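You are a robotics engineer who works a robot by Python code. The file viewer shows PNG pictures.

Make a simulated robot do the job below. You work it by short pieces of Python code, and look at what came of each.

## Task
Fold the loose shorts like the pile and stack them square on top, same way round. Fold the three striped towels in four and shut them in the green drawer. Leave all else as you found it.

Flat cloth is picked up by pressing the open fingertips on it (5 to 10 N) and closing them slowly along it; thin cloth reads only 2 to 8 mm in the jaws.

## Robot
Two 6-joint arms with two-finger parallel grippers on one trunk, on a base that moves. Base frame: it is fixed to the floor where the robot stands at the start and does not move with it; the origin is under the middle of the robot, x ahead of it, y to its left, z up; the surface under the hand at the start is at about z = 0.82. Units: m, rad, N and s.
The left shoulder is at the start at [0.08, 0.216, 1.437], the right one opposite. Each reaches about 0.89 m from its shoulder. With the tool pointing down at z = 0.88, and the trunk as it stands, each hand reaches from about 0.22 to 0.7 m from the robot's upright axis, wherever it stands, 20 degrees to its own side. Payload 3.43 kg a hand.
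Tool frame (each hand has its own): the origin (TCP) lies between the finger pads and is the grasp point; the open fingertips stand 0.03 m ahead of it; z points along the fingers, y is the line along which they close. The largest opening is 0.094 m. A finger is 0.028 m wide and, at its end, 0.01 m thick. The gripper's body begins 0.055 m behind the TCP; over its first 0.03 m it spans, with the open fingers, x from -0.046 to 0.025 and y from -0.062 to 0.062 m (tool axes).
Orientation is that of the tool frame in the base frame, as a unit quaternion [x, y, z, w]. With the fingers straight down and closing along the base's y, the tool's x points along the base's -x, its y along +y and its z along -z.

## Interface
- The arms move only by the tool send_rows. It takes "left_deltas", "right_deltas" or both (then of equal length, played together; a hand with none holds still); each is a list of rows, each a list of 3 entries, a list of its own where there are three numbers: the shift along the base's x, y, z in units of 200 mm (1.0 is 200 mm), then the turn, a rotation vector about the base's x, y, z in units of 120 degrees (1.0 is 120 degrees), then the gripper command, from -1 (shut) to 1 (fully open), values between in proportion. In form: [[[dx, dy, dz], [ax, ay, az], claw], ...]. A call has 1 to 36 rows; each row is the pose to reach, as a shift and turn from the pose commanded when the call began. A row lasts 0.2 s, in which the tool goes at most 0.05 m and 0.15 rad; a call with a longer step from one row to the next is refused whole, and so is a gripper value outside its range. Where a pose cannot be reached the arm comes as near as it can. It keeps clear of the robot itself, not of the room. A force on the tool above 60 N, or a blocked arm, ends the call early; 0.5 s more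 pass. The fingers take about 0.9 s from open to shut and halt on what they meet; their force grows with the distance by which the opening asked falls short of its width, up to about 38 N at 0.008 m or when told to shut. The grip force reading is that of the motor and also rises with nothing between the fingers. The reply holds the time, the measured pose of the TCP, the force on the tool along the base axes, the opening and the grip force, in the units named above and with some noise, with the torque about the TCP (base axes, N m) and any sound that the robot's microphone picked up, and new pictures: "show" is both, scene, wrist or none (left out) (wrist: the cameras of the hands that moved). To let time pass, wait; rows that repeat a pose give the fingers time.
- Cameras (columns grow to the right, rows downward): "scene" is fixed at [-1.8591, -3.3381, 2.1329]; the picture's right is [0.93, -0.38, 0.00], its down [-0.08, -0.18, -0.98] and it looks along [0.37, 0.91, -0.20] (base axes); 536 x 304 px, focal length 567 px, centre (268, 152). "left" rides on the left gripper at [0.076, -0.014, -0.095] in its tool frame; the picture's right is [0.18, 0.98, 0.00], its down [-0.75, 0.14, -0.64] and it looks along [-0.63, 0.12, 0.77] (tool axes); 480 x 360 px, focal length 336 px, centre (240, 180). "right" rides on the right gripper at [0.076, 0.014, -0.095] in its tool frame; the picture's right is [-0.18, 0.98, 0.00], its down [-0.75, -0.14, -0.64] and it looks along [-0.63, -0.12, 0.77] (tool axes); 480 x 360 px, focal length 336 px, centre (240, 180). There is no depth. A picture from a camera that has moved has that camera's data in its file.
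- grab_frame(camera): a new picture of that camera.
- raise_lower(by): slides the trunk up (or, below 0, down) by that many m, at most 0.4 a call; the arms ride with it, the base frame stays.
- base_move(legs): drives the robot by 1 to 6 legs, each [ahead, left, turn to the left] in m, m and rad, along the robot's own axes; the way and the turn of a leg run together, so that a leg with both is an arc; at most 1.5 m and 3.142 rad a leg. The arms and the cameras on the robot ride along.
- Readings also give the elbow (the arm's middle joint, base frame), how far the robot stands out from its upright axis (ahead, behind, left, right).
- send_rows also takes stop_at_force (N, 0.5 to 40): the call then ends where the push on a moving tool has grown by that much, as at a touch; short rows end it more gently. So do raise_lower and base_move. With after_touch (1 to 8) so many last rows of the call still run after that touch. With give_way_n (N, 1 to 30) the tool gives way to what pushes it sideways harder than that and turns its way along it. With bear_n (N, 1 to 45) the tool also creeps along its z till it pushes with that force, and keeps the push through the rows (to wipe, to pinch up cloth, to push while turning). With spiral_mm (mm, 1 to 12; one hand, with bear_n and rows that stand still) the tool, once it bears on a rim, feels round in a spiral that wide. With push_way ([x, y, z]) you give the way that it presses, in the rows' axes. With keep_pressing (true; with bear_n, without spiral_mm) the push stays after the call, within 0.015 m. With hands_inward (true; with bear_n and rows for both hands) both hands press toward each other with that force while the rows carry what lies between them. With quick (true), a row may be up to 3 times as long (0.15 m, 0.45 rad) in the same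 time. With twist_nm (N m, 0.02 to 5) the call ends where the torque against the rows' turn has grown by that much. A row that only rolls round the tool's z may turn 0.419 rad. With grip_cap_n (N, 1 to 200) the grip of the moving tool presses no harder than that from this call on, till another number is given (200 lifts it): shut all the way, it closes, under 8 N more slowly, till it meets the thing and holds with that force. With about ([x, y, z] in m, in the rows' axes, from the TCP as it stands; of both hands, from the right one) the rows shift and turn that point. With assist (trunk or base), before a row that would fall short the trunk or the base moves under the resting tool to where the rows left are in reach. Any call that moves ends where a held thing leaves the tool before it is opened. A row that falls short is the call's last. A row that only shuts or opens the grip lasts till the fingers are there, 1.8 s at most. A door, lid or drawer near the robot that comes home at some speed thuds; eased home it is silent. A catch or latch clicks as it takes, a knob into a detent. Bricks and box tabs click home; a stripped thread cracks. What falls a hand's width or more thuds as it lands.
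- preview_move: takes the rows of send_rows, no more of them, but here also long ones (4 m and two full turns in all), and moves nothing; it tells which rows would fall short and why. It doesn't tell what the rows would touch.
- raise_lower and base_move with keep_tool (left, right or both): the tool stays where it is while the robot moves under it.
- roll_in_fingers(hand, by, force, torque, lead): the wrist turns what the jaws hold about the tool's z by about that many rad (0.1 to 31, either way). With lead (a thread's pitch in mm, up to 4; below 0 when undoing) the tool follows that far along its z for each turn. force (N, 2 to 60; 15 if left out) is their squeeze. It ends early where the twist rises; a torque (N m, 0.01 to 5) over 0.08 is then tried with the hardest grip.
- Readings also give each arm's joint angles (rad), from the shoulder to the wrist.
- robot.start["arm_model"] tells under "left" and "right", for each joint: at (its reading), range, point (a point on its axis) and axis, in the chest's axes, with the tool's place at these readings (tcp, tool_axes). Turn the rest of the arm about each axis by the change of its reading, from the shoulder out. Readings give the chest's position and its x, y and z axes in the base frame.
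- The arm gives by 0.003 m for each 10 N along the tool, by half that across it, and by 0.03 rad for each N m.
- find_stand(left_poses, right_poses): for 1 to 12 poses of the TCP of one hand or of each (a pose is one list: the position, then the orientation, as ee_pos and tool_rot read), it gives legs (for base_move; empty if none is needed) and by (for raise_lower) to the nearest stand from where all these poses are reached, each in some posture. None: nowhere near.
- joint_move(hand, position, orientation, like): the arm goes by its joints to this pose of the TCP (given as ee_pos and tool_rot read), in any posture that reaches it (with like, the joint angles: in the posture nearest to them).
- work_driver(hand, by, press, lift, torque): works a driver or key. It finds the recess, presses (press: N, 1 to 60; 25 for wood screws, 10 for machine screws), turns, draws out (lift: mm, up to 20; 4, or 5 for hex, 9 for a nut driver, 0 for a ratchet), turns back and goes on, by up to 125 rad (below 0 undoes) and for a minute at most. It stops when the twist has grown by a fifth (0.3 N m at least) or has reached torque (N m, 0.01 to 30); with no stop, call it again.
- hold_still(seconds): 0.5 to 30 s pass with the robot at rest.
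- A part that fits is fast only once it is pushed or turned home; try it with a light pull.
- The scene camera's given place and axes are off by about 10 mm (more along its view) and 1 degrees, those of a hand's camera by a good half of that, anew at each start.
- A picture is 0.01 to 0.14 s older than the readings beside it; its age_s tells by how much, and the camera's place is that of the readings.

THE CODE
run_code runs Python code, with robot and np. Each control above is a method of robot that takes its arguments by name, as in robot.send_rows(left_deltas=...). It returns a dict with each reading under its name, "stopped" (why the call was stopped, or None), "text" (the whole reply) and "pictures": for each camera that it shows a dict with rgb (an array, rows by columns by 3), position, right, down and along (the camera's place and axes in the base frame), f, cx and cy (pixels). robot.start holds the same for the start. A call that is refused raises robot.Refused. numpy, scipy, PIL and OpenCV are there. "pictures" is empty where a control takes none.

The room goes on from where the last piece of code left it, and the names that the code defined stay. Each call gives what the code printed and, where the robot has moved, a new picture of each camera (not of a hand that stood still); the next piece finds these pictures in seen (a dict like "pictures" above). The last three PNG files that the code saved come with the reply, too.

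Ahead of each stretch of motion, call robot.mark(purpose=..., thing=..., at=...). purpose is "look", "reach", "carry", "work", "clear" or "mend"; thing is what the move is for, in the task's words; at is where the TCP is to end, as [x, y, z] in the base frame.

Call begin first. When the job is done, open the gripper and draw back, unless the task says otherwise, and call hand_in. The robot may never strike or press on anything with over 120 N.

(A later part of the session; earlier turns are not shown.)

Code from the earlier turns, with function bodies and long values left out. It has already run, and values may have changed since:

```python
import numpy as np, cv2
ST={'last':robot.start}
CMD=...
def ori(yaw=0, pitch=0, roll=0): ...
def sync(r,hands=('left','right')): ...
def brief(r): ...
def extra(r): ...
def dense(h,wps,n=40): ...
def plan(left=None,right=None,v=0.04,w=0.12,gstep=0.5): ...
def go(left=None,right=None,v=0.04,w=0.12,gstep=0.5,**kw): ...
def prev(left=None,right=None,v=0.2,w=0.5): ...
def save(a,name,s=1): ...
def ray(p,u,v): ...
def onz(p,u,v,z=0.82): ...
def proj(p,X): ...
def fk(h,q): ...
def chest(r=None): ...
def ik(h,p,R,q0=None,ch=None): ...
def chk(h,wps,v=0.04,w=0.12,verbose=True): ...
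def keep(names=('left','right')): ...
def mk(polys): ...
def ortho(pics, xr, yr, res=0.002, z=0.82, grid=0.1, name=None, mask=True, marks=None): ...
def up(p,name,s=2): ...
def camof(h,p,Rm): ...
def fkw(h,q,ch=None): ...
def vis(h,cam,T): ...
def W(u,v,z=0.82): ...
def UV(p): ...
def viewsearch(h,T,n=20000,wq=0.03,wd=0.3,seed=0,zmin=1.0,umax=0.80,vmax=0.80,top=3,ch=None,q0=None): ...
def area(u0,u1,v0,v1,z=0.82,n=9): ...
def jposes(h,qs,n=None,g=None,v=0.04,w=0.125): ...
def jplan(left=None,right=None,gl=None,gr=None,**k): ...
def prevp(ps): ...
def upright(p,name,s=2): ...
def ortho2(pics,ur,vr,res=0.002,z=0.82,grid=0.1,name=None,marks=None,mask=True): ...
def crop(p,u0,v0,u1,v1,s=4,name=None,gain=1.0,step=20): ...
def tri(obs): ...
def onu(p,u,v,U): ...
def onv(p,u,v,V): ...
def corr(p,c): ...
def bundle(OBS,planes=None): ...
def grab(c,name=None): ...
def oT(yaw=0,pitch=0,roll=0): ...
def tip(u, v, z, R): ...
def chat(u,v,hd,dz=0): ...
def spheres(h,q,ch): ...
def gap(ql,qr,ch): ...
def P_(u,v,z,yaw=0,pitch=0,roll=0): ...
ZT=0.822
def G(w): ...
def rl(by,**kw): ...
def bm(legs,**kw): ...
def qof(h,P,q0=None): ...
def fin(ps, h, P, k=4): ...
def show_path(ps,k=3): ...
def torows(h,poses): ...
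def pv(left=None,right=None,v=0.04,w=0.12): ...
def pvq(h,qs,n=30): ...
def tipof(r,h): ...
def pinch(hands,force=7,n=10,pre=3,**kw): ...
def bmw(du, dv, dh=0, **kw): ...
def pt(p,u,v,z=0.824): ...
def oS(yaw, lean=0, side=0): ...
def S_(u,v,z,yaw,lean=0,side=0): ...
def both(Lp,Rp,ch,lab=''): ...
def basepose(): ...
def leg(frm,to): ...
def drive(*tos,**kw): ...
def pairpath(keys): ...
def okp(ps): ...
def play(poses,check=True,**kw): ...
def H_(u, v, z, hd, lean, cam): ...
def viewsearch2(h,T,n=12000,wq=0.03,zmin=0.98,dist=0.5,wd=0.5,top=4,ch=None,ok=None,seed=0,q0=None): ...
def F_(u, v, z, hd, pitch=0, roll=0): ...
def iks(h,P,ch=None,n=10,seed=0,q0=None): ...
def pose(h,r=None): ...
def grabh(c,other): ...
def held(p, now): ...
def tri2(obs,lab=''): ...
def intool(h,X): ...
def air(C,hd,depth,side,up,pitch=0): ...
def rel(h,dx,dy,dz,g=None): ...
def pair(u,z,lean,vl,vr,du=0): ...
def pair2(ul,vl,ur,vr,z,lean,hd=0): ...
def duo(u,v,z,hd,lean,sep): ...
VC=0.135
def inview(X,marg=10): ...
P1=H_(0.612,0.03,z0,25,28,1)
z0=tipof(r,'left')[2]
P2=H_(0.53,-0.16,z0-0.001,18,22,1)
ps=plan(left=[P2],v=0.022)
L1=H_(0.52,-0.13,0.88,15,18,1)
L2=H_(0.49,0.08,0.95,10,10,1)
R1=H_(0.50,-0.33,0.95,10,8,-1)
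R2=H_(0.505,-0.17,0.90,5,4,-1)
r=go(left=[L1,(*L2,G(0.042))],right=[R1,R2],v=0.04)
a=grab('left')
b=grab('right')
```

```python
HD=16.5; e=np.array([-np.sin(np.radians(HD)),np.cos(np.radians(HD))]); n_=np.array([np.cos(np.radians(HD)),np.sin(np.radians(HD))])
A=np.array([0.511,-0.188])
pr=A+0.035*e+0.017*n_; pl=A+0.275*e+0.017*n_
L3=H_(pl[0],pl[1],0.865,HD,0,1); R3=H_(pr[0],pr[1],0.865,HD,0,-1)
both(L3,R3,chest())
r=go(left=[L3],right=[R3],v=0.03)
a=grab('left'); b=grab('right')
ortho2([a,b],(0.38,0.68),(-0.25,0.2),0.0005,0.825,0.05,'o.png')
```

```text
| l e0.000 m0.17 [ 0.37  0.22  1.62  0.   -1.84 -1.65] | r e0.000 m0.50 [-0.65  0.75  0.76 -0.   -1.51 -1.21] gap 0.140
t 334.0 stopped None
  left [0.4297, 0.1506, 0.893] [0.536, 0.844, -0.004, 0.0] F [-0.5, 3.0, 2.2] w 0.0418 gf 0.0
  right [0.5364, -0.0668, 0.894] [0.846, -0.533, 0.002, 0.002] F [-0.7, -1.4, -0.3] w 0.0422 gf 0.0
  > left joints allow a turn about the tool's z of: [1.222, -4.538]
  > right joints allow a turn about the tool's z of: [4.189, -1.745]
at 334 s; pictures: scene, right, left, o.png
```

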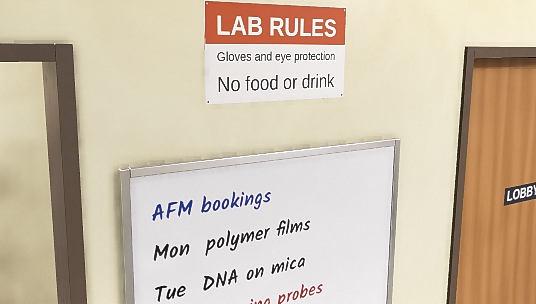

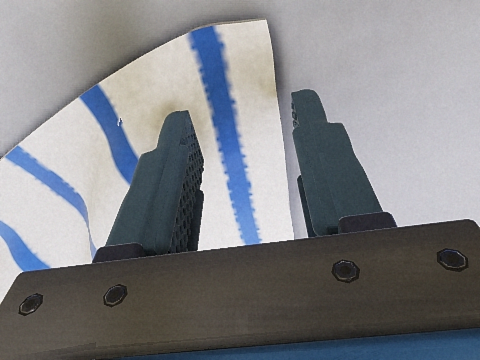

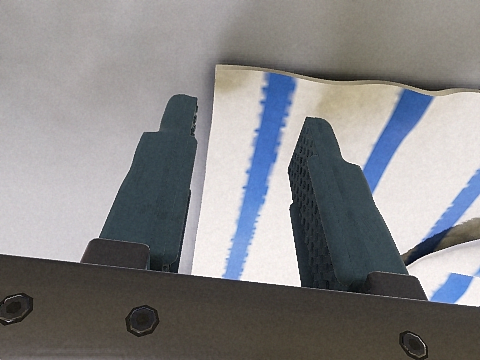

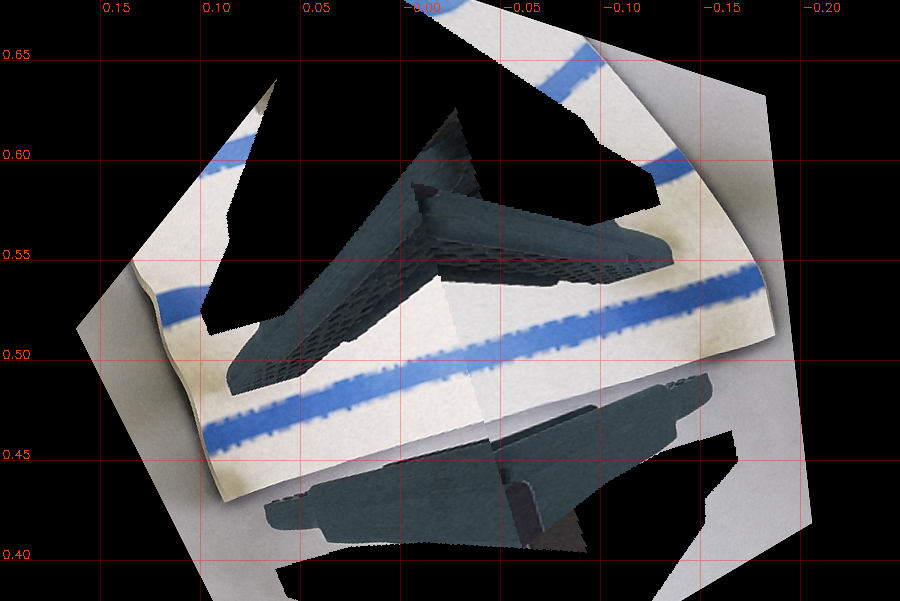

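```python
A=np.array([0.512,-0.187]); B=np.array([0.429,0.088]); e=(B-A)/np.linalg.norm(B-A); n_=np.array([e[1],-e[0]]); HD=np.degrees(np.arctan2(n_[1],n_[0]))
pr=A+0.03*e+0.017*n_; pl=B-0.03*e+0.017*n_
print(HD,pr,pl,np.linalg.norm(pr-pl))
L4=H_(pl[0],pl[1],ZT+0.006,HD,0,1); R4=H_(pr[0],pr[1],ZT+0.006,HD,0,-1)
robot.mark(purpose='reach',thing='blue striped towel',at=[float(x) for x in L4[0]])
r=go(left=[L4],right=[R4],v=0.02,quiet=True)
r=pinch(['left','right'],force=7,pre=4,n=7)
```

```text
16.794768952943503 [ 0.51960655 -0.15336757] [0.45394321 0.06419168] 0.2272525021649072
t 343.5 stopped None
  left [0.438, 0.1352, 0.8534] [0.534, 0.845, -0.001, 0.0] F [2.3, -0.4, 7.1] w 0.0067 gf 5.4
  right [0.5401, -0.0691, 0.8534] [0.848, -0.531, 0.002, -0.003] F [-0.3, -1.6, 5.1] w 0.0076 gf 6.3
  > left joints allow a turn about the tool's z of: [1.396, -4.538]
  > right joints allow a turn about the tool's z of: [4.189, -1.745]
left [0.4538 0.0645 0.8234]
right [ 0.5227 -0.1532  0.8234]
at 343 s; pictures: scene, right, left
```

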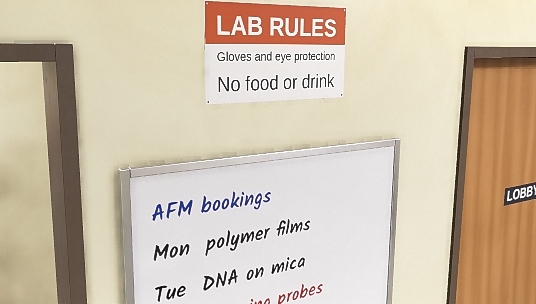

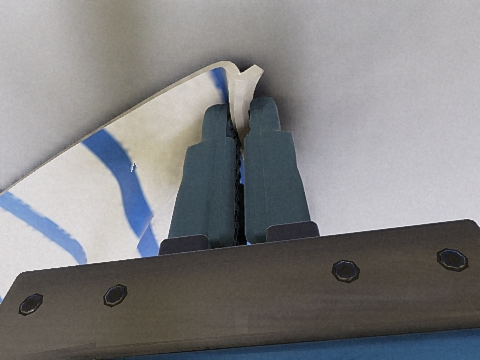

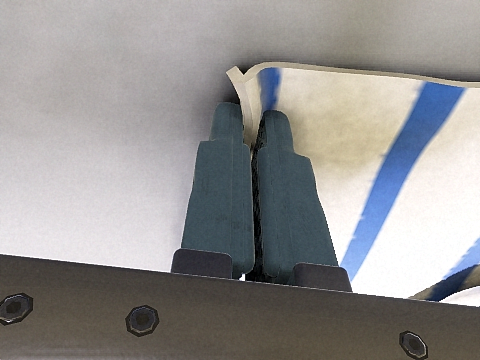

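```python
SP=0.228; VB=-0.245
top=duo(0.63,VB,1.39,0,52,SP)
robot.mark(purpose='carry',thing='blue striped towel',at=[float(x) for x in top[0][0]])
r=rl(0.108)
ks=[duo(0.55,-0.09,1.08,12,22,SP),duo(0.61,-0.18,1.27,5,42,SP),top]
for k in ks: both(k[0],k[1],chest())
```

```text
t 345.3 stopped None
  left [0.4374, 0.1357, 0.9565] [0.534, 0.846, -0.004, -0.002] F [-1.2, 1.6, 0.2] w 0.0065 gf 5.4
  right [0.5391, -0.0698, 0.9568] [0.848, -0.531, 0.0, 0.001] F [-1.4, -0.6, -0.1] w 0.0044 gf 38.4
 | l e0.000 m0.25 [ 0.19  0.21  1.93 -0.01 -1.75 -1.56] | r e0.000 m0.41 [-0.57  0.53  1.43 -0.14 -1.6  -1.23] gap 0.128
 | l e0.000 m0.16 [-0.02  0.46  2.12 -0.07 -1.84 -1.51] | r e0.000 m0.26 [-0.44  0.58  1.88 -0.24 -1.75 -1.34] gap 0.128
 | l e0.000 m0.12 [-0.15  0.69  2.11 -0.12 -1.89 -1.52] | r e0.000 m0.15 [-0.35  0.71  2.03 -0.29 -1.86 -1.43] gap 0.128
at 346 s; pictures: scene, right, left
```

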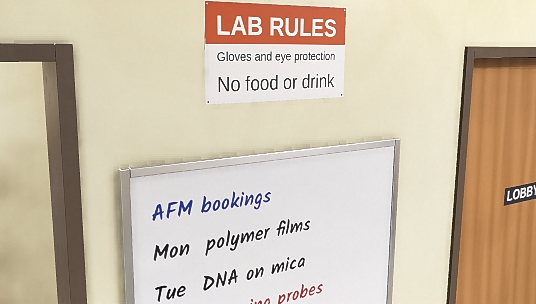

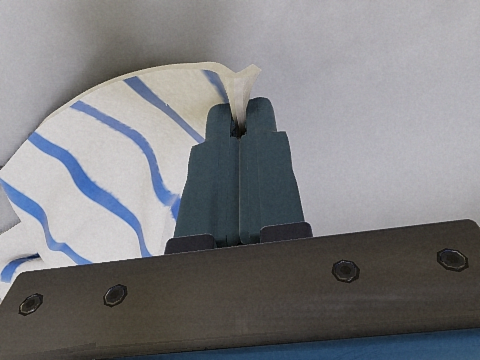

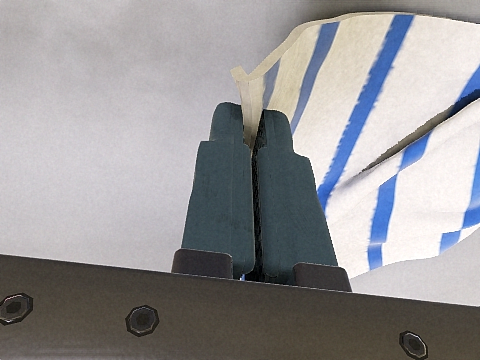

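```python
print(CMD['left']['g'],CMD['right']['g'])
CMD['left']['g']=-1;CMD['right']['g']=-1
r=go(left=[ks[0][0]],right=[ks[0][1]],v=0.03)
```

```text
-1 -1
t 347.5 stopped None
  left [0.5059, 0.0992, 1.1087] [0.556, 0.808, 0.157, 0.109] F [0.4, 1.5, 0.6] w 0.0063 gf 4.5
  right [0.588, -0.1134, 1.1088] [0.811, -0.554, 0.107, -0.154] F [-1.3, -0.5, -0.8] w 0.0042 gf 37.9
  > left joints allow a turn about the tool's z of: [1.396, -4.538]
  > right joints allow a turn about the tool's z of: [4.189, -1.745]
at 348 s; pictures: scene, right, left
```

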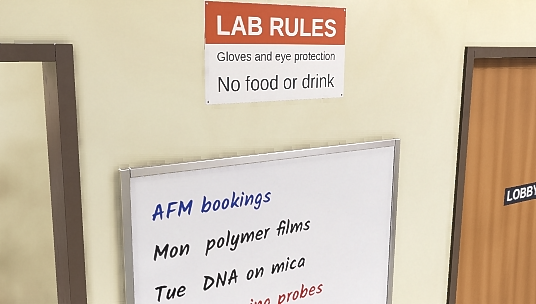

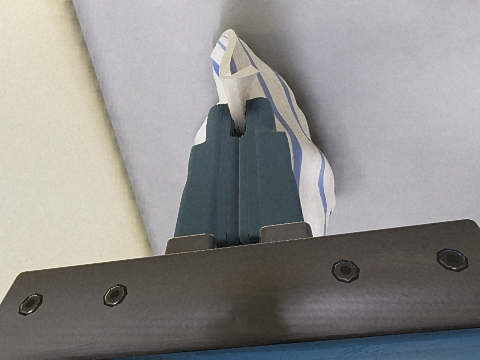

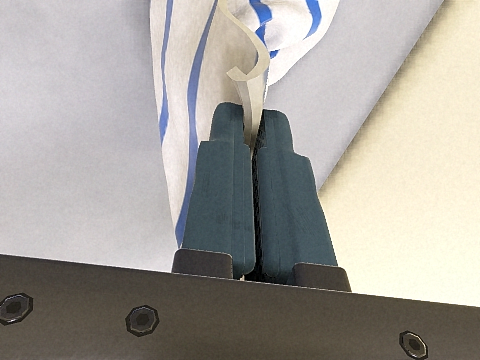

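```python
SP=0.226
ks=[duo(0.61,-0.18,1.27,5,42,SP),duo(0.63,VB,1.39,0,52,SP)]
r=go(left=[k[0] for k in ks],right=[k[1] for k in ks],v=0.03)
a=grab('left'); b=grab('right')
save(np.hstack([a['rgb'],b['rgb']]),'now.png')
```

```text
t 352.5 stopped None
  left [0.6195, -0.0354, 1.4089] [0.582, 0.684, 0.336, 0.285] F [-0.8, 2.3, 2.5] w 0.0063 gf 4.1
  right [0.6552, -0.2586, 1.409] [0.683, -0.584, 0.284, -0.333] F [-1.1, -0.3, -0.4] w 0.004 gf 38.4
  > left joints allow a turn about the tool's z of: [1.396, -4.538]
  > right joints allow a turn about the tool's z of: [4.363, -1.571]
at 354 s; pictures: scene, right, left, now.png
```

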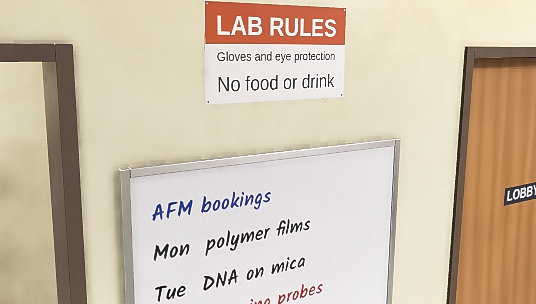

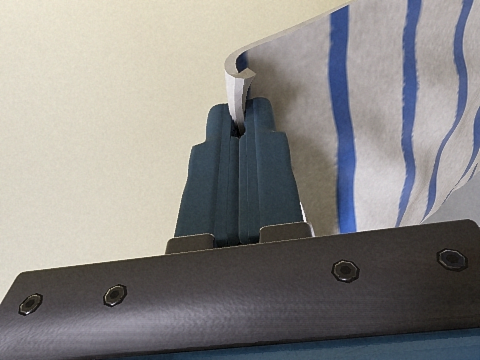

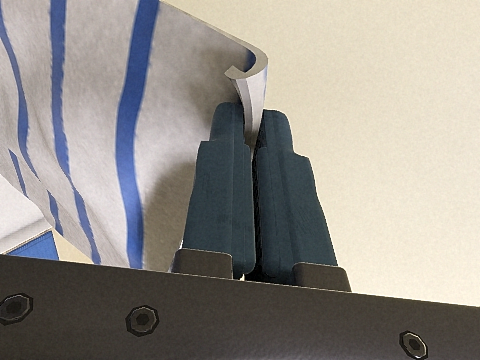

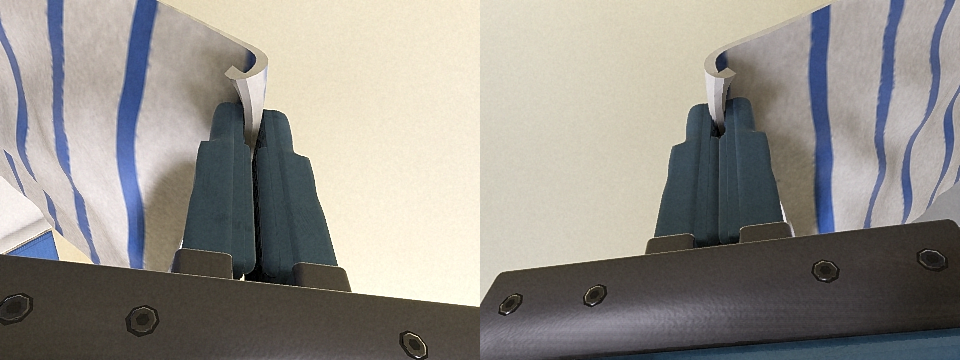

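```python
keys=[(0.63,1.315,45),(0.57,1.26,42),(0.46,1.175,37),(0.345,1.075,30)]
ks=[duo(u,VB,z,0,l,SP) for u,z,l in keys]
for k in ks: both(k[0],k[1],chest())
robot.mark(purpose='work',thing='blue striped towel',at=[float(x) for x in ks[-1][0][0]])
r=go(left=[k[0] for k in ks],right=[k[1] for k in ks],v=0.025)
a=grab('left'); b=grab('right')
ortho2([a,b],(0.25,0.8),(-0.5,0.05),0.0008,0.825,0.05,'o.png')
```

```text
| l e0.000 m0.16 [-0.14  0.58  2.04 -0.1  -1.84 -1.5 ] | r e0.000 m0.19 [-0.34  0.62  1.96 -0.25 -1.82 -1.39] gap 0.126
 | l e0.000 m0.15 [-0.16  0.39  2.2  -0.11 -1.86 -1.48] | r e0.000 m0.16 [-0.38  0.43  2.12 -0.26 -1.85 -1.35] gap 0.126
 | l e0.000 m0.14 [-0.21  0.02  2.42 -0.13 -1.8  -1.43] | r e0.000 m0.18 [-0.5   0.09  2.33 -0.3  -1.83 -1.24] gap 0.126
 | l e0.000 m0.09 [-0.31 -0.4   2.48 -0.15 -1.57 -1.3 ] | r e0.000 m0.19 [-0.69 -0.27  2.38 -0.33 -1.69 -0.99] gap 0.126
t 359.7 stopped None
  left [0.3467, -0.0783, 1.102] [0.627, 0.734, 0.199, 0.169] F [-0.7, 2.2, 2.2] w 0.0063 gf 4.0
  right [0.3828, -0.302, 1.102] [0.735, -0.628, 0.167, -0.194] F [-0.4, -0.7, 0.0] w 0.0042 gf 38.2
  > left joints allow a turn about the tool's z of: [1.571, -4.189]
  > right joints allow a turn about the tool's z of: [4.014, -1.92]
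at 361 s; pictures: scene, right, left, o.png
```

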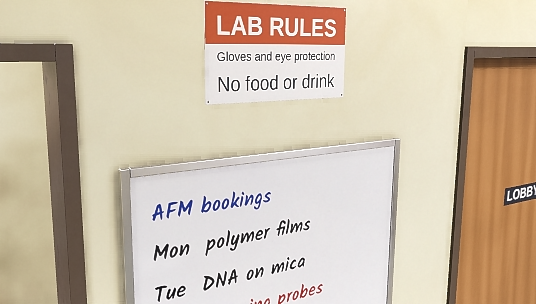

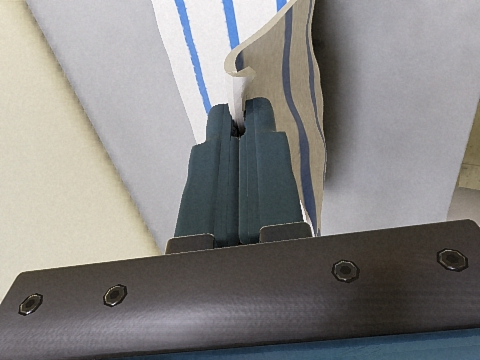

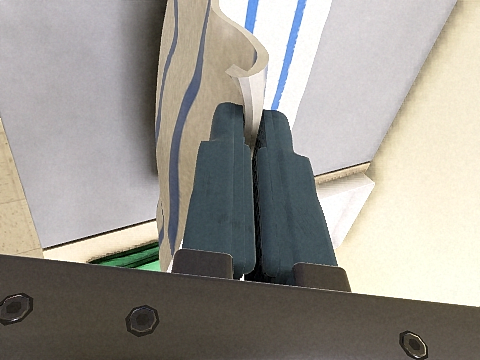

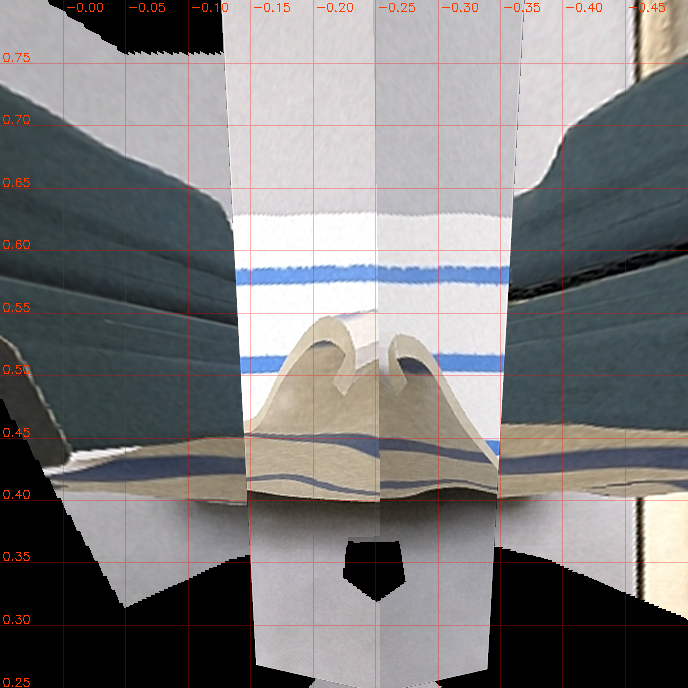

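```python
keys=[(0.43,1.02,18),(0.52,0.945,6)]
ks=[duo(u,VB,z,0,l,SP) for u,z,l in keys]
for k in ks: both(k[0],k[1],chest())
r=go(left=[k[0] for k in ks],right=[k[1] for k in ks],v=0.025)
a=grab('left'); b=grab('right')
ortho2([a,b],(0.3,0.75),(-0.47,-0.02),0.0006,0.825,0.05,'o.png')
```

```text
| l e0.000 m0.30 [-0.19 -0.07  2.08 -0.06 -1.7  -1.4 ] | r e0.000 m0.29 [-0.44  0.    2.   -0.14 -1.72 -1.16] gap 0.126
 | l e0.000 m0.38 [-0.13  0.27  1.46 -0.01 -1.62 -1.44] | r e0.000 m0.40 [-0.32  0.32  1.38 -0.03 -1.6  -1.25] gap 0.126
t 364.6 stopped None
  left [0.5313, -0.0497, 0.9758] [0.649, 0.759, 0.042, 0.035] F [0.1, 1.9, 0.8] w 0.0042 gf 38.1
  right [0.5662, -0.2726, 0.9765] [0.76, -0.648, 0.033, -0.04] F [-1.0, -1.0, 0.2] w 0.004 gf 37.8
  > left joints allow a turn about the tool's z of: [1.571, -4.363]
  > right joints allow a turn about the tool's z of: [4.189, -1.745]
at 365 s; pictures: scene, right, left, o.png
```

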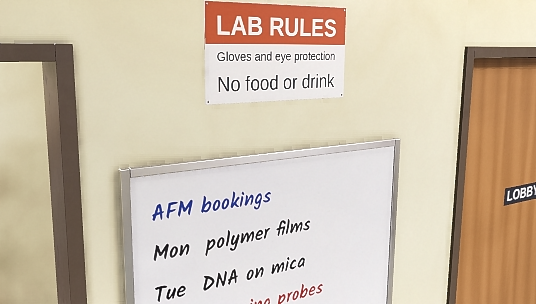

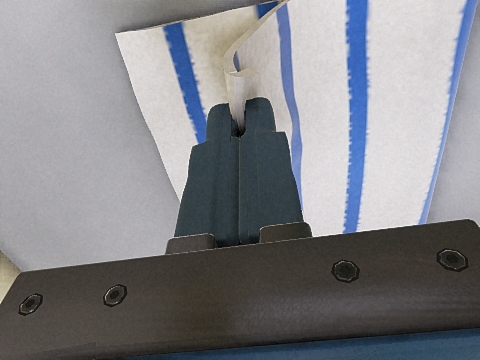

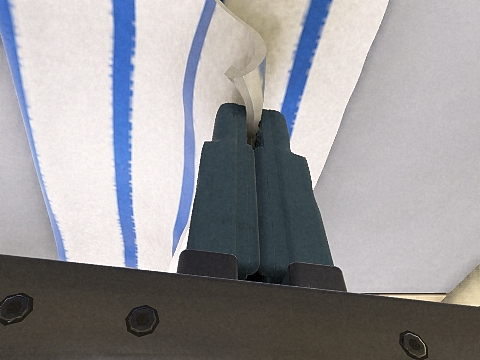

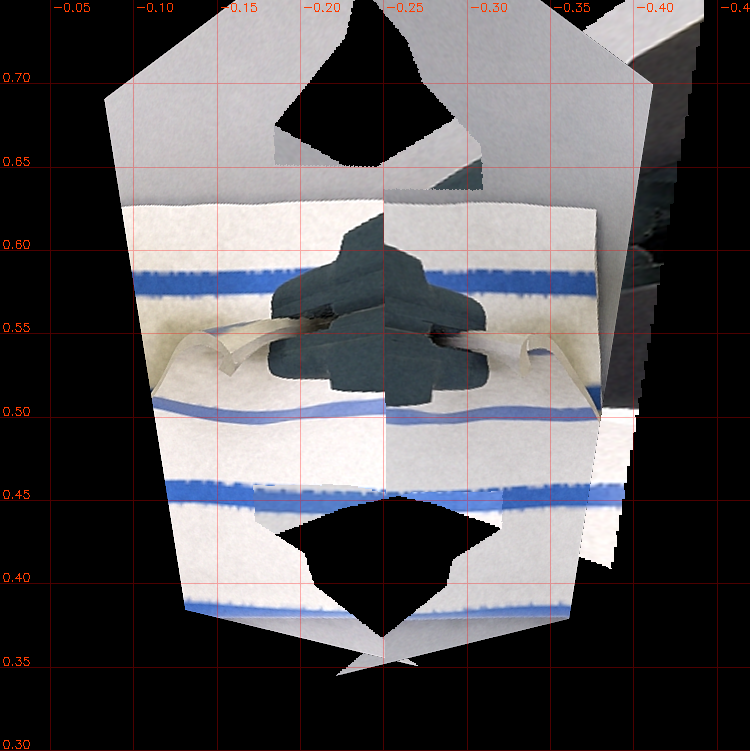

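```python
VB=-0.2355
ks=[duo(0.565,VB,0.895,0,-3,SP),duo(0.591,VB,0.839,0,-13,SP)]
c0=chest()
for dz in(-0.13,-0.16):
    ch=(c0[0]+[0,0,dz],c0[1])
    both((CMD['left']['p'],CMD['left']['R']),(CMD['right']['p'],CMD['right']['R']),ch)
    for k in ks: both(k[0],k[1],ch)
```

```text
| l e0.000 m0.00 [-0.13  0.35  1.76 -0.01 -2.   -1.45] | r e0.000 m0.03 [-0.32  0.4   1.68 -0.04 -1.98 -1.27] gap 0.126
 | l e0.000 m0.12 [-0.09  0.53  1.31  0.01 -1.89 -1.48] | r e0.000 m0.16 [-0.29  0.59  1.2   0.02 -1.84 -1.28] gap 0.126
 | l e0.000 m0.37 [-0.08  0.82  0.59  0.02 -1.64 -1.49] | r e0.003 m0.18 [-0.26  1.    0.22  0.06 -1.44 -1.33] gap 0.127
 | l e0.020 m0.00 [-0.13  0.36  1.79 -0.02 -2.01 -1.45] | r e0.014 m0.00 [-0.32  0.42  1.72 -0.04 -2.01 -1.27] gap 0.125
 | l e0.000 m0.03 [-0.09  0.55  1.37  0.01 -1.97 -1.48] | r e0.000 m0.08 [-0.29  0.61  1.27  0.02 -1.93 -1.28] gap 0.126
 | l e0.000 m0.24 [-0.08  0.78  0.76  0.02 -1.77 -1.49] | r e0.000 m0.35 [-0.26  0.89  0.55  0.06 -1.66 -1.31] gap 0.126
at 365 s; pictures: none, as the robot has not moved
```

```python
k0=duo(0.548,VB,0.922,0,4,SP)
both(k0[0],k0[1],c0)
ch=(c0[0]+[0,0,-0.15],c0[1])
for k in [k0]+ks: both(k[0],k[1],ch)
```

```text
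| l e0.000 m0.47 [-0.1   0.38  1.23 -0.01 -1.54 -1.47] | r e0.000 m0.51 [-0.31  0.45  1.12 -0.02 -1.5  -1.26] gap 0.126
 | l e0.000 m0.03 [-0.1   0.44  1.61 -0.01 -1.98 -1.47] | r e0.000 m0.06 [-0.31  0.49  1.52 -0.02 -1.95 -1.27] gap 0.126
 | l e0.000 m0.06 [-0.09  0.54  1.35  0.01 -1.95 -1.48] | r e0.000 m0.11 [-0.29  0.6   1.25  0.02 -1.9  -1.28] gap 0.126
 | l e0.000 m0.28 [-0.08  0.79  0.71  0.02 -1.73 -1.49] | r e0.000 m0.41 [-0.26  0.92  0.46  0.06 -1.6  -1.32] gap 0.126
at 365 s; pictures: none, as the robot has not moved
```

```python
robot.mark(purpose='work',thing='blue striped towel',at=[float(x) for x in ks[-1][0][0]])
r=go(left=[k0[0]],right=[k0[1]],v=0.02,quiet=True)
r=rl(-0.15,keep_tool='both')
r=go(left=[k[0] for k in ks],right=[k[1] for k in ks],v=0.018)
a=grab('left'); b=grab('right')
save(np.hstack([a['rgb'],b['rgb']]),'now.png')
ortho2([a,b],(0.45,0.7),(-0.43,-0.04),0.0005,0.826,0.05,'o.png')
```

```text
t 368.9 stopped None
  left [0.5596, -0.0351, 0.9532] [0.65, 0.759, 0.029, 0.024] F [-1.0, 2.7, 0.6] w 0.0042 gf 37.9
  right [0.593, -0.2587, 0.954] [0.76, -0.648, 0.023, -0.028] F [-0.7, -1.7, -0.3] w 0.004 gf 38.4
t 371.4 stopped None
  left [0.6099, -0.0263, 0.8667] [0.643, 0.757, -0.088, -0.073] F [0.3, -0.5, 1.8] w 0.0042 gf 37.7
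  right [0.646, -0.2503, 0.8661] [0.756, -0.644, -0.075, 0.089] F [-0.6, -0.1, 0.5] w 0.004 gf 38.0
  > left joints allow a turn about the tool's z of: [1.396, -4.363]
  > right joints allow a turn about the tool's z of: [4.189, -1.571]
at 371 s; pictures: scene, right, left, now.png, o.png
```

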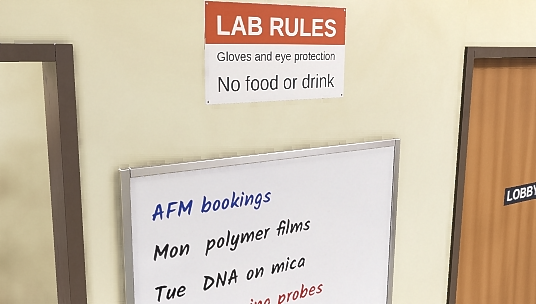

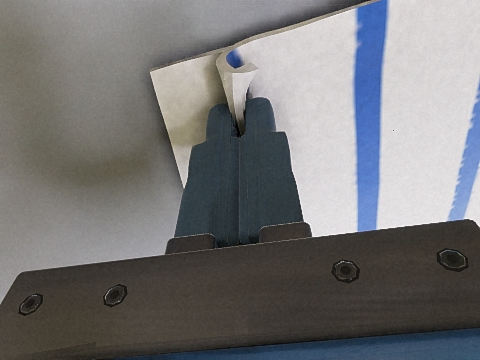

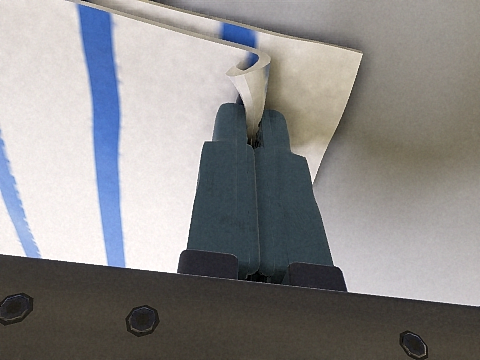

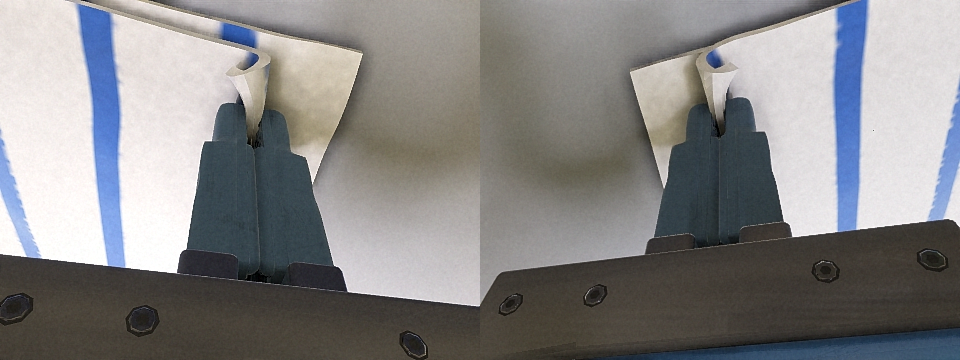

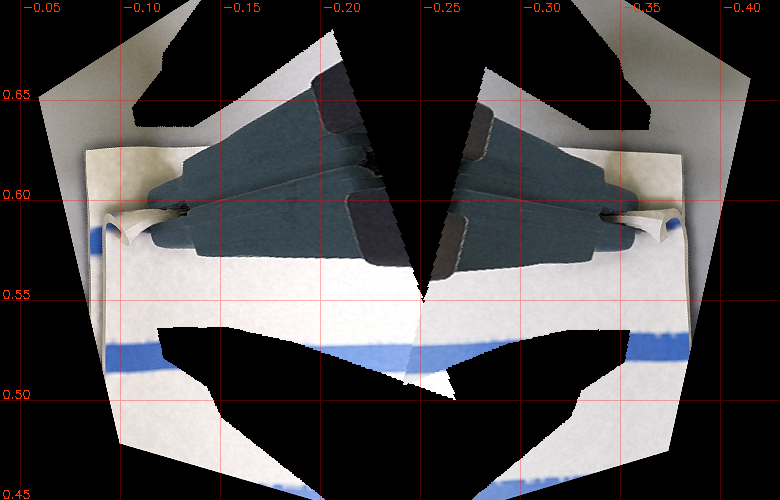

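```python
k1=duo(0.597,VB+0.002,0.850,0,-10,SP); k2=duo(0.60,VB+0.002,0.875,0,-5,SP); k3=duo(0.56,VB,0.95,0,8,SP)
for k in(k1,k2,k3): both(k[0],k[1],chest())
robot.mark(purpose='clear',thing='blue striped towel',at=[float(x) for x in k3[0][0]])
g1=G(0.06)
r=go(left=[(*k1[0],g1),(*k2[0],g1),(*k3[0],g1)],right=[(*k1[1],g1),(*k2[1],g1),(*k3[1],g1)],v=[0.02,0.012,0.03],gstep=0.3)
a=grab('left'); b=grab('right')
ortho2([a,b],(0.3,0.72),(-0.45,-0.02),0.0006,0.828,0.05,'o.png')
```

```text
| l e0.000 m0.25 [-0.08  0.75  0.84  0.01 -1.76 -1.49] | r e0.000 m0.34 [-0.26  0.85  0.65  0.05 -1.66 -1.31] gap 0.126
 | l e0.000 m0.19 [-0.08  0.67  1.06  0.01 -1.82 -1.49] | r e0.000 m0.25 [-0.27  0.75  0.92  0.02 -1.75 -1.3 ] gap 0.126
 | l e0.000 m0.02 [-0.1   0.45  1.67 -0.02 -1.99 -1.48] | r e0.000 m0.05 [-0.32  0.51  1.58 -0.05 -1.96 -1.27] gap 0.126
t 374.8 stopped None
  left [0.5673, -0.0327, 0.9799] [0.646, 0.76, 0.052, 0.043] F [-0.3, 1.4, 3.4] w 0.0603 gf 0.1
  right [0.6045, -0.2566, 0.9793] [0.759, -0.647, 0.046, -0.049] F [-0.3, -1.3, -1.1] w 0.0594 gf 0.1
  > left joints allow a turn about the tool's z of: [1.396, -4.363]
  > right joints allow a turn about the tool's z of: [4.189, -1.745]
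at 375 s; pictures: scene, right, left, o.png
```

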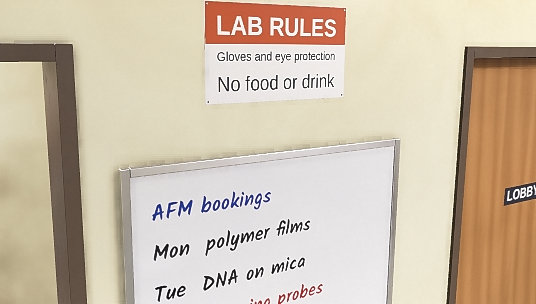

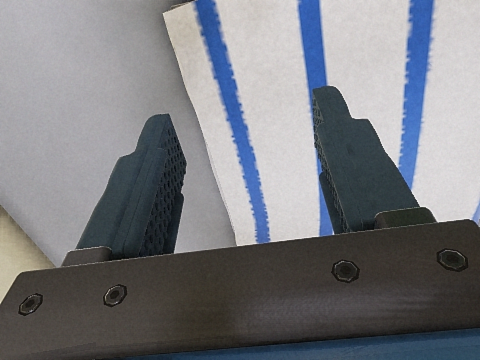

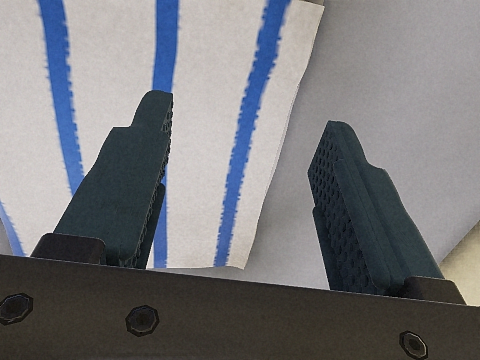

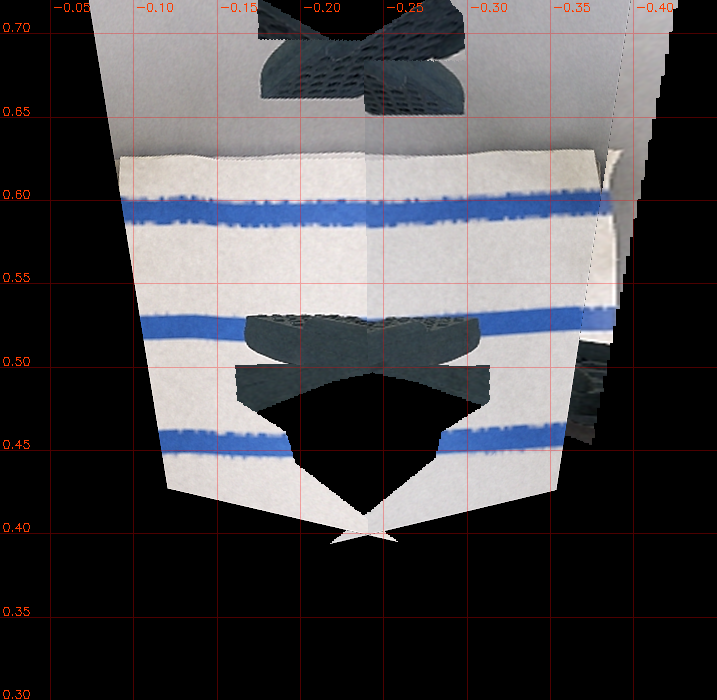

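```python
VM=-0.233
ch=chat(-0.09,-0.39,35,-0.04)
for z in (0.93,ZT+0.008,0.985):
    k=duo(0.503,VM,z,90,0 if z<0.9 else 5,0.188); both(k[0],k[1],ch)
ch=chat(-0.09,-0.39,35,-0.08)
for z in (0.90,ZT+0.008):
    k=duo(0.503,VM,z,90,0,0.188); both(k[0],k[1],ch)
print(chest())
```

```text
| l e0.000 m0.20 [-0.76  0.64  1.16 -0.09 -1.81  0.13] | r e0.000 m0.25 [ 0.12  0.64  1.15  0.08 -1.75 -2.63] gap -0.006
 | l e0.000 m0.53 [-0.73  0.65  0.83  0.   -1.48  0.12] | r e0.000 m0.38 [ 0.09  0.72  0.7   0.   -1.42 -2.62] gap -0.000
 | l e0.000 m0.05 [-0.76  0.67  1.27 -0.09 -1.96  0.12] | r e0.000 m0.11 [ 0.12  0.68  1.27  0.08 -1.9  -2.62] gap -0.003
 | l e0.000 m0.17 [-0.73  0.64  1.2   0.   -1.84  0.12] | r e0.000 m0.21 [ 0.09  0.68  1.12  0.   -1.8  -2.62] gap -0.004
 | l e0.000 m0.38 [-0.73  0.62  1.    0.   -1.63  0.12] | r e0.000 m0.38 [ 0.09  0.68  0.9   0.   -1.58 -2.62] gap -0.003
(array([ 0.0151, -0.2912,  1.3555]), array([[ 9.872e-01, -1.597e-01,  4.000e-04],
       [ 1.597e-01,  9.872e-01,  1.000e-04],
       [-4.000e-04,  0.000e+00,  1.000e+00]]))
at 375 s; pictures: none, as the robot has not moved
```

```python
for bp in [(-0.09,-0.39,35),(-0.09,-0.42,42),(-0.09,-0.46,48),(-0.07,-0.46,42),(-0.10,-0.40,40)]:
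    ch=chat(*bp,-0.08)
    k=duo(0.503,VM,ZT+0.008,90,0,0.194); both(k[0],k[1],ch,str(bp))
```

```text
(-0.09, -0.39, 35) | l e0.000 m0.37 [-0.73  0.61  1.02  0.   -1.63  0.12] | r e0.000 m0.38 [ 0.09  0.69  0.88  0.   -1.57 -2.62] gap -0.001
(-0.09, -0.42, 42) | l e0.000 m0.45 [-0.78  0.71  0.85  0.   -1.56  0.05] | r e0.000 m0.40 [ 0.19  0.65  0.95  0.   -1.6  -2.6 ] gap 0.003
(-0.09, -0.46, 48) | l e0.000 m0.56 [-0.8   0.83  0.62  0.   -1.45 -0.04] | r e0.000 m0.41 [ 0.26  0.66  0.94  0.   -1.6  -2.56] gap 0.009
(-0.07, -0.46, 42) | l e0.000 m0.38 [-0.71  0.62  1.    0.   -1.63 -0.02] | r e0.000 m0.42 [ 0.11  0.68  0.91  0.   -1.59 -2.52] gap 0.016
(-0.1, -0.4, 40) | l e0.000 m0.47 [-0.78  0.73  0.81  0.   -1.54  0.08] | r e0.000 m0.37 [ 0.19  0.68  0.91  0.   -1.59 -2.63] gap -0.003
at 375 s; pictures: none, as the robot has not moved
```

```python
k=duo(0.503,VM,0.89,90,0,0.194)
robot.mark(purpose='reach',thing='blue striped towel',at=[float(x) for x in k[0][0]])
r=drive((-0.09,-0.40,36))
print(tipof(r,'left'),tipof(r,'right'))
o=both(k[0],k[1],chest())
ps=jplan(left=[o['left']],right=[o['right']]); fin(ps,'left',k[0]); fin(ps,'right',k[1]); show_path(ps,2); prevp(ps)
q0l=np.array(ST['last']['left_joint angles']);q0r=np.array(ST['last']['right_joint angles'])
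print([round(gap(q0l+(o['left']-q0l)*t,q0r+(o['right']-q0r)*t,chest()),3) for t in np.linspace(0,1,8)])
```

```text
t 377.1 stopped None
  left [0.2702, 0.126, 0.9789] [0.379, 0.923, 0.062, 0.025] F [-1.2, 1.2, 2.3] w 0.0603 gf 0.0
  right [0.4316, -0.033, 0.9785] [0.922, -0.381, 0.028, -0.061] F [-0.5, -0.6, -0.1] w 0.0594 gf 0.0
base [-0.027, -0.4091, 0.788] chest [-0.0249, -0.4072, 1.3554]
base uvh [-0.089 -0.398 36.118]
[0.2899 0.0843 0.9492] [ 0.4244 -0.0983  0.9488]
 | l e0.000 m0.19 [-0.73  0.63  1.19 -0.   -1.82  0.1 ] | r e0.000 m0.24 [ 0.1   0.69  1.08  0.   -1.77 -2.61] gap 0.001
left 9 [[0.31, 0.05, 0.94], [0.36, -0.01, 0.93], [0.38, -0.08, 0.92], [0.4, -0.16, 0.9], [0.41, -0.23, 0.89]]
right 9 [[0.45, -0.11, 0.94], [0.49, -0.13, 0.93], [0.53, -0.16, 0.92], [0.57, -0.19, 0.9], [0.6, -0.23, 0.89]]
every row is in reach
[np.float64(0.125), np.float64(0.106), np.float64(0.089), np.float64(0.075), np.float64(0.06), np.float64(0.041), np.float64(0.021), np.float64(0.001)]
at 377 s; pictures: scene, right, left
```

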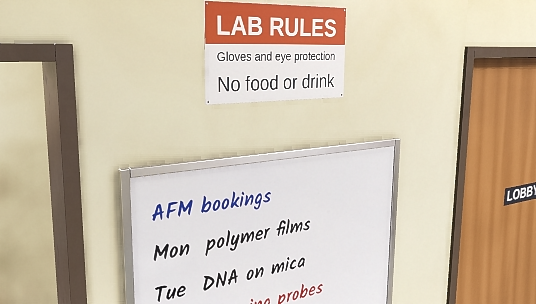

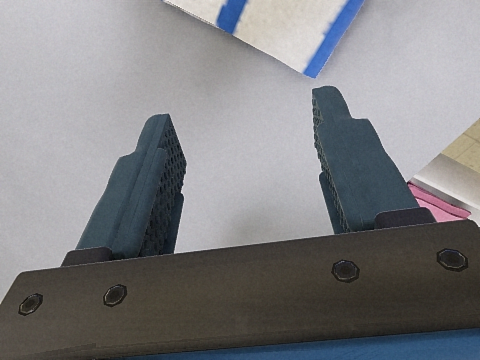

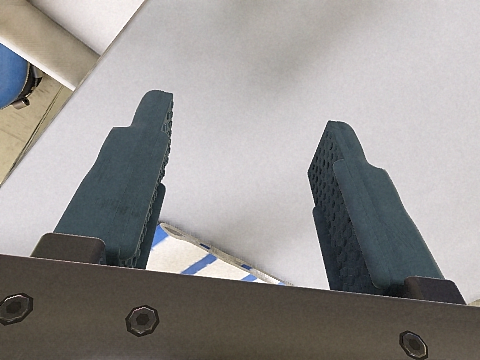

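```python
a0=grab('left'); b0=grab('right')
r=play(ps)
a=grab('left'); b=grab('right')
ortho2([a,b],(0.3,0.72),(-0.45,-0.02),0.0006,0.828,0.05,'o.png')
```

```text
t 379.5 stopped None
  left [0.4371, -0.1676, 0.9204] [-0.078, 0.997, 0.001, -0.001] F [0.9, 1.0, 2.1] w 0.0603 gf 0.0
  right [0.6283, -0.1367, 0.9202] [0.997, 0.081, 0.0, -0.002] F [0.3, -0.9, 0.4] w 0.0594 gf 0.1
  > left joints allow a turn about the tool's z of: [2.967, -1.047]
  > right joints allow a turn about the tool's z of: [5.585, -0.349]
at 380 s; pictures: scene, right, left, o.png
```

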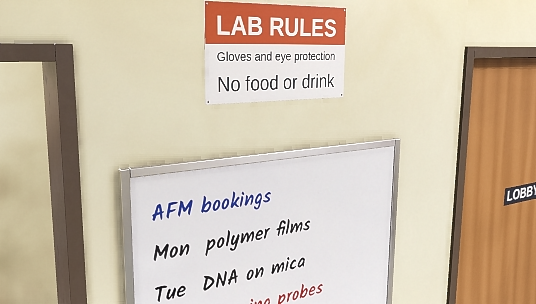

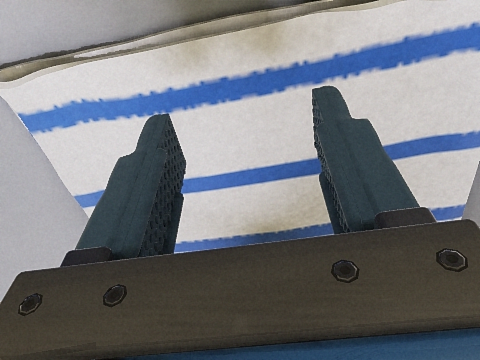

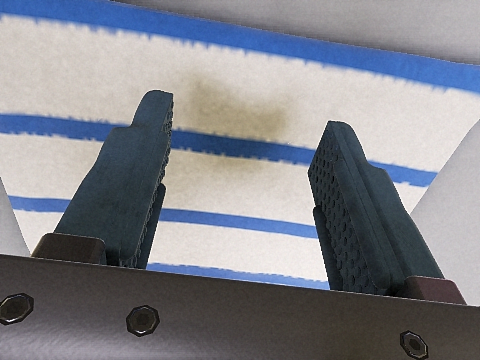

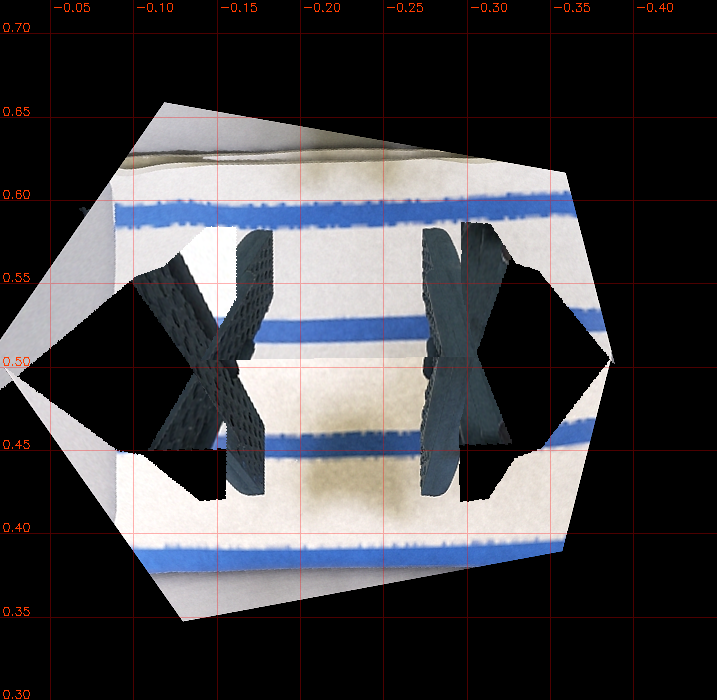

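```python
for p,pts in((a,[(1,180),(29,252),(478,122),(412,224)]),(b,[(1,97),(50,170),(87,215),(479,177),(463,217)])):
    for u,v in pts: print(p['cam'],u,v,np.round(UV(pt(p,u,v,0.828)),4) if False else pt(p,u,v,0.828))
```

```text
left 1 180 [ 0.511 -0.387]
left 29 252 [ 0.592 -0.385]
left 478 122 [ 0.408 -0.088]
left 412 224 [ 0.5   -0.081]
right 1 97 [ 0.61  -0.085]
right 50 170 [ 0.553 -0.085]
right 87 215 [ 0.505 -0.09 ]
right 479 177 [ 0.493 -0.391]
right 463 217 [ 0.451 -0.389]
at 380 s; pictures: none, as the robot has not moved
```

```python
VM=-0.2365; SEP=0.192; UM=0.504
k=duo(UM,VM,ZT+0.011,90,0,SEP)
robot.mark(purpose='reach',thing='blue striped towel',at=[float(x) for x in k[0][0]])
r=go(left=[k[0]],right=[k[1]],v=0.022,quiet=True)
r=pinch(['left','right'],force=9,pre=5,n=10)
```

```text
t 387.8 stopped None
  left [0.4405, -0.1716, 0.8571] [-0.077, 0.997, 0.002, 0.004] F [2.9, 0.4, 8.6] w 0.0095 gf 34.7
  right [0.6299, -0.1406, 0.8571] [0.997, 0.079, 0.0, -0.002] F [-1.2, -3.2, 9.1] w 0.0124 gf 33.2
  > left joints allow a turn about the tool's z of: [2.967, -2.793]
  > right joints allow a turn about the tool's z of: [5.585, -0.349]
left [ 0.4082 -0.2387  0.8271]
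right [ 0.5999 -0.2379  0.8271]
at 388 s; pictures: scene, right, left
```

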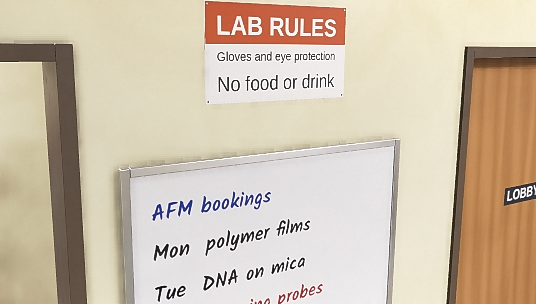

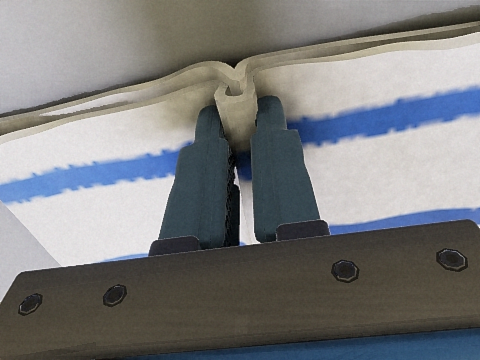

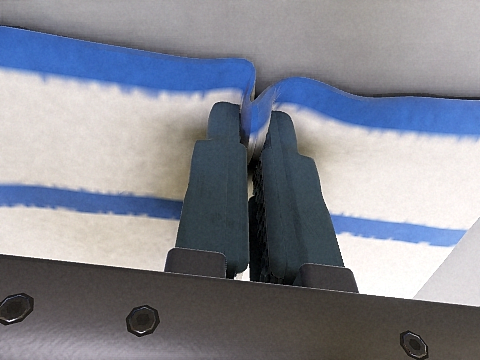

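```python
k=duo(UM,VM,0.985,90,5,SEP)
robot.mark(purpose='work',thing='blue striped towel',at=[float(x) for x in k[0][0]])
r=rl(0.042)
r=go(left=[k[0]],right=[k[1]],v=0.02)
a=grab('left'); b=grab('right')
save(np.hstack([a['rgb'],b['rgb']]),'now.png')
```

```text
t 388.9 stopped None
  left [0.4401, -0.1706, 0.8931] [-0.077, 0.997, 0.003, 0.0] F [0.2, 1.0, -0.1] w 0.0092 gf 33.2
  right [0.6302, -0.1397, 0.8928] [0.997, 0.079, -0.003, -0.001] F [-1.4, -0.5, 0.0] w 0.0115 gf 30.1
t 390.9 stopped None
  left [0.4399, -0.1719, 1.0155] [-0.082, 0.996, 0.041, -0.003] F [-0.4, 1.6, 2.1] w 0.0092 gf 33.2
  right [0.629, -0.1416, 1.0153] [0.996, 0.078, -0.001, -0.042] F [-0.3, -1.7, -0.7] w 0.0115 gf 29.6
  > left joints allow a turn about the tool's z of: [2.967, -0.698]
  > right joints allow a turn about the tool's z of: [5.585, -0.349]
at 392 s; pictures: scene, right, left, now.png
```

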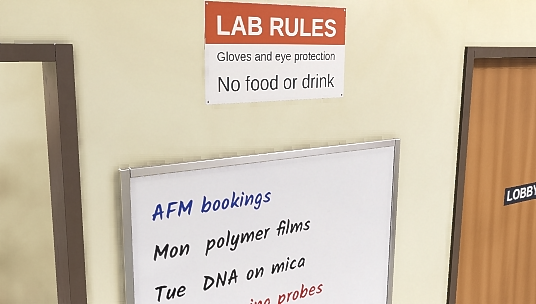

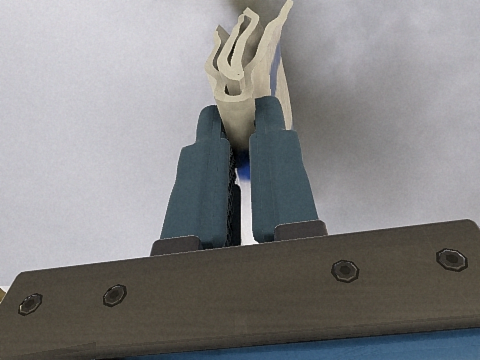

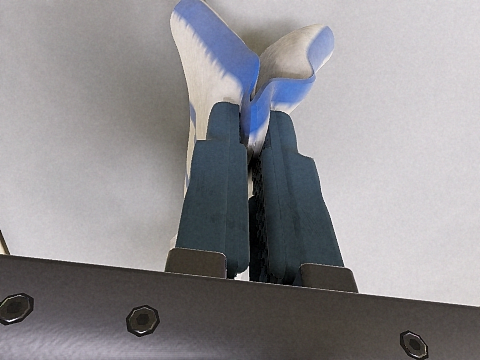

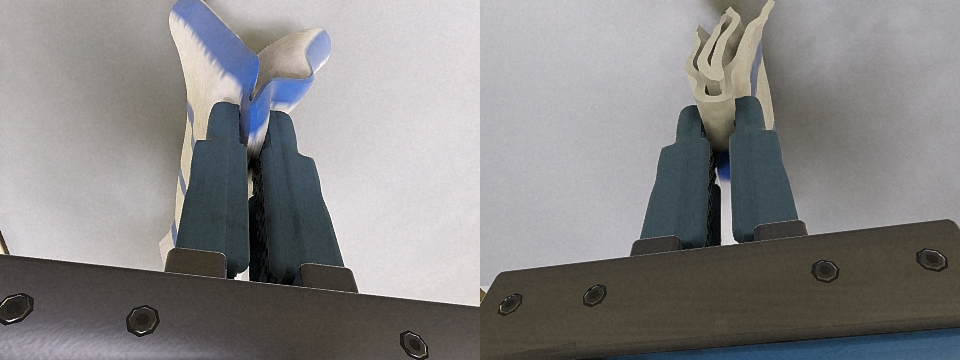

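```python
kk=[(0.28,0.10,0.985,68,16),(0.19,0.125,0.975,32,22),(0.11,VC,0.93,0,12),(0.05,VC,0.885,0,-3)]
ks=[duo(*x,SEP) for x in kk]
robot.mark(purpose='carry',thing='blue striped towel',at=[float(x) for x in ks[-1][0][0]])
r=drive((-0.12,-0.31,55))
for k in ks: both(k[0],k[1],chest())
ps=plan(left=[k[0] for k in ks],right=[k[1] for k in ks],v=0.03,w=0.11); prevp(ps)
```

```text
t 395.4 stopped None
  left [0.2932, 0.0514, 1.0153] [-0.243, 0.969, 0.04, -0.01] F [-0.7, 1.5, 0.4] w 0.009 gf 33.0
  right [0.4624, 0.1413, 1.0152] [0.97, 0.24, -0.006, -0.041] F [0.0, -1.5, -0.9] w 0.0115 gf 30.1
base [-0.071, -0.3217, 1.12] chest [-0.0709, -0.3234, 1.3969]
base uvh [-0.121 -0.308 54.995]
 | l e0.000 m0.10 [-0.52  0.39  1.73 -0.2  -1.91 -0.91] | r e0.000 m0.13 [-0.03  0.34  1.8   0.06 -1.87 -1.74] gap 0.092
 | l e0.000 m0.26 [-0.24  0.27  1.86  0.06 -1.75 -1.71] | r e0.000 m0.11 [-0.44  0.14  2.04 -0.3  -1.9  -0.87] gap 0.092
 | l e0.000 m0.18 [-0.12  0.36  1.61  0.16 -1.83 -2.36] | r e0.010 m0.00 [-0.71  0.19  1.84 -0.23 -2.01 -0.01] gap 0.039
 | l e0.000 m0.12 [-0.12  0.34  1.51 -0.04 -1.89 -2.42] | r e0.000 m0.09 [-0.71  0.17  1.75  0.06 -1.91  0.12] gap 0.030
right hand would fall short: row 18, 19 (row 18: joint 5 at its end (1 is at the shoulder); short by 0.019 m and 0.087 rad; the last pose is in reach with the trunk moved by 0.05 m; with assist the robot looks for a place from which the rows are in reach)
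at 397 s; pictures: scene, right, left
```

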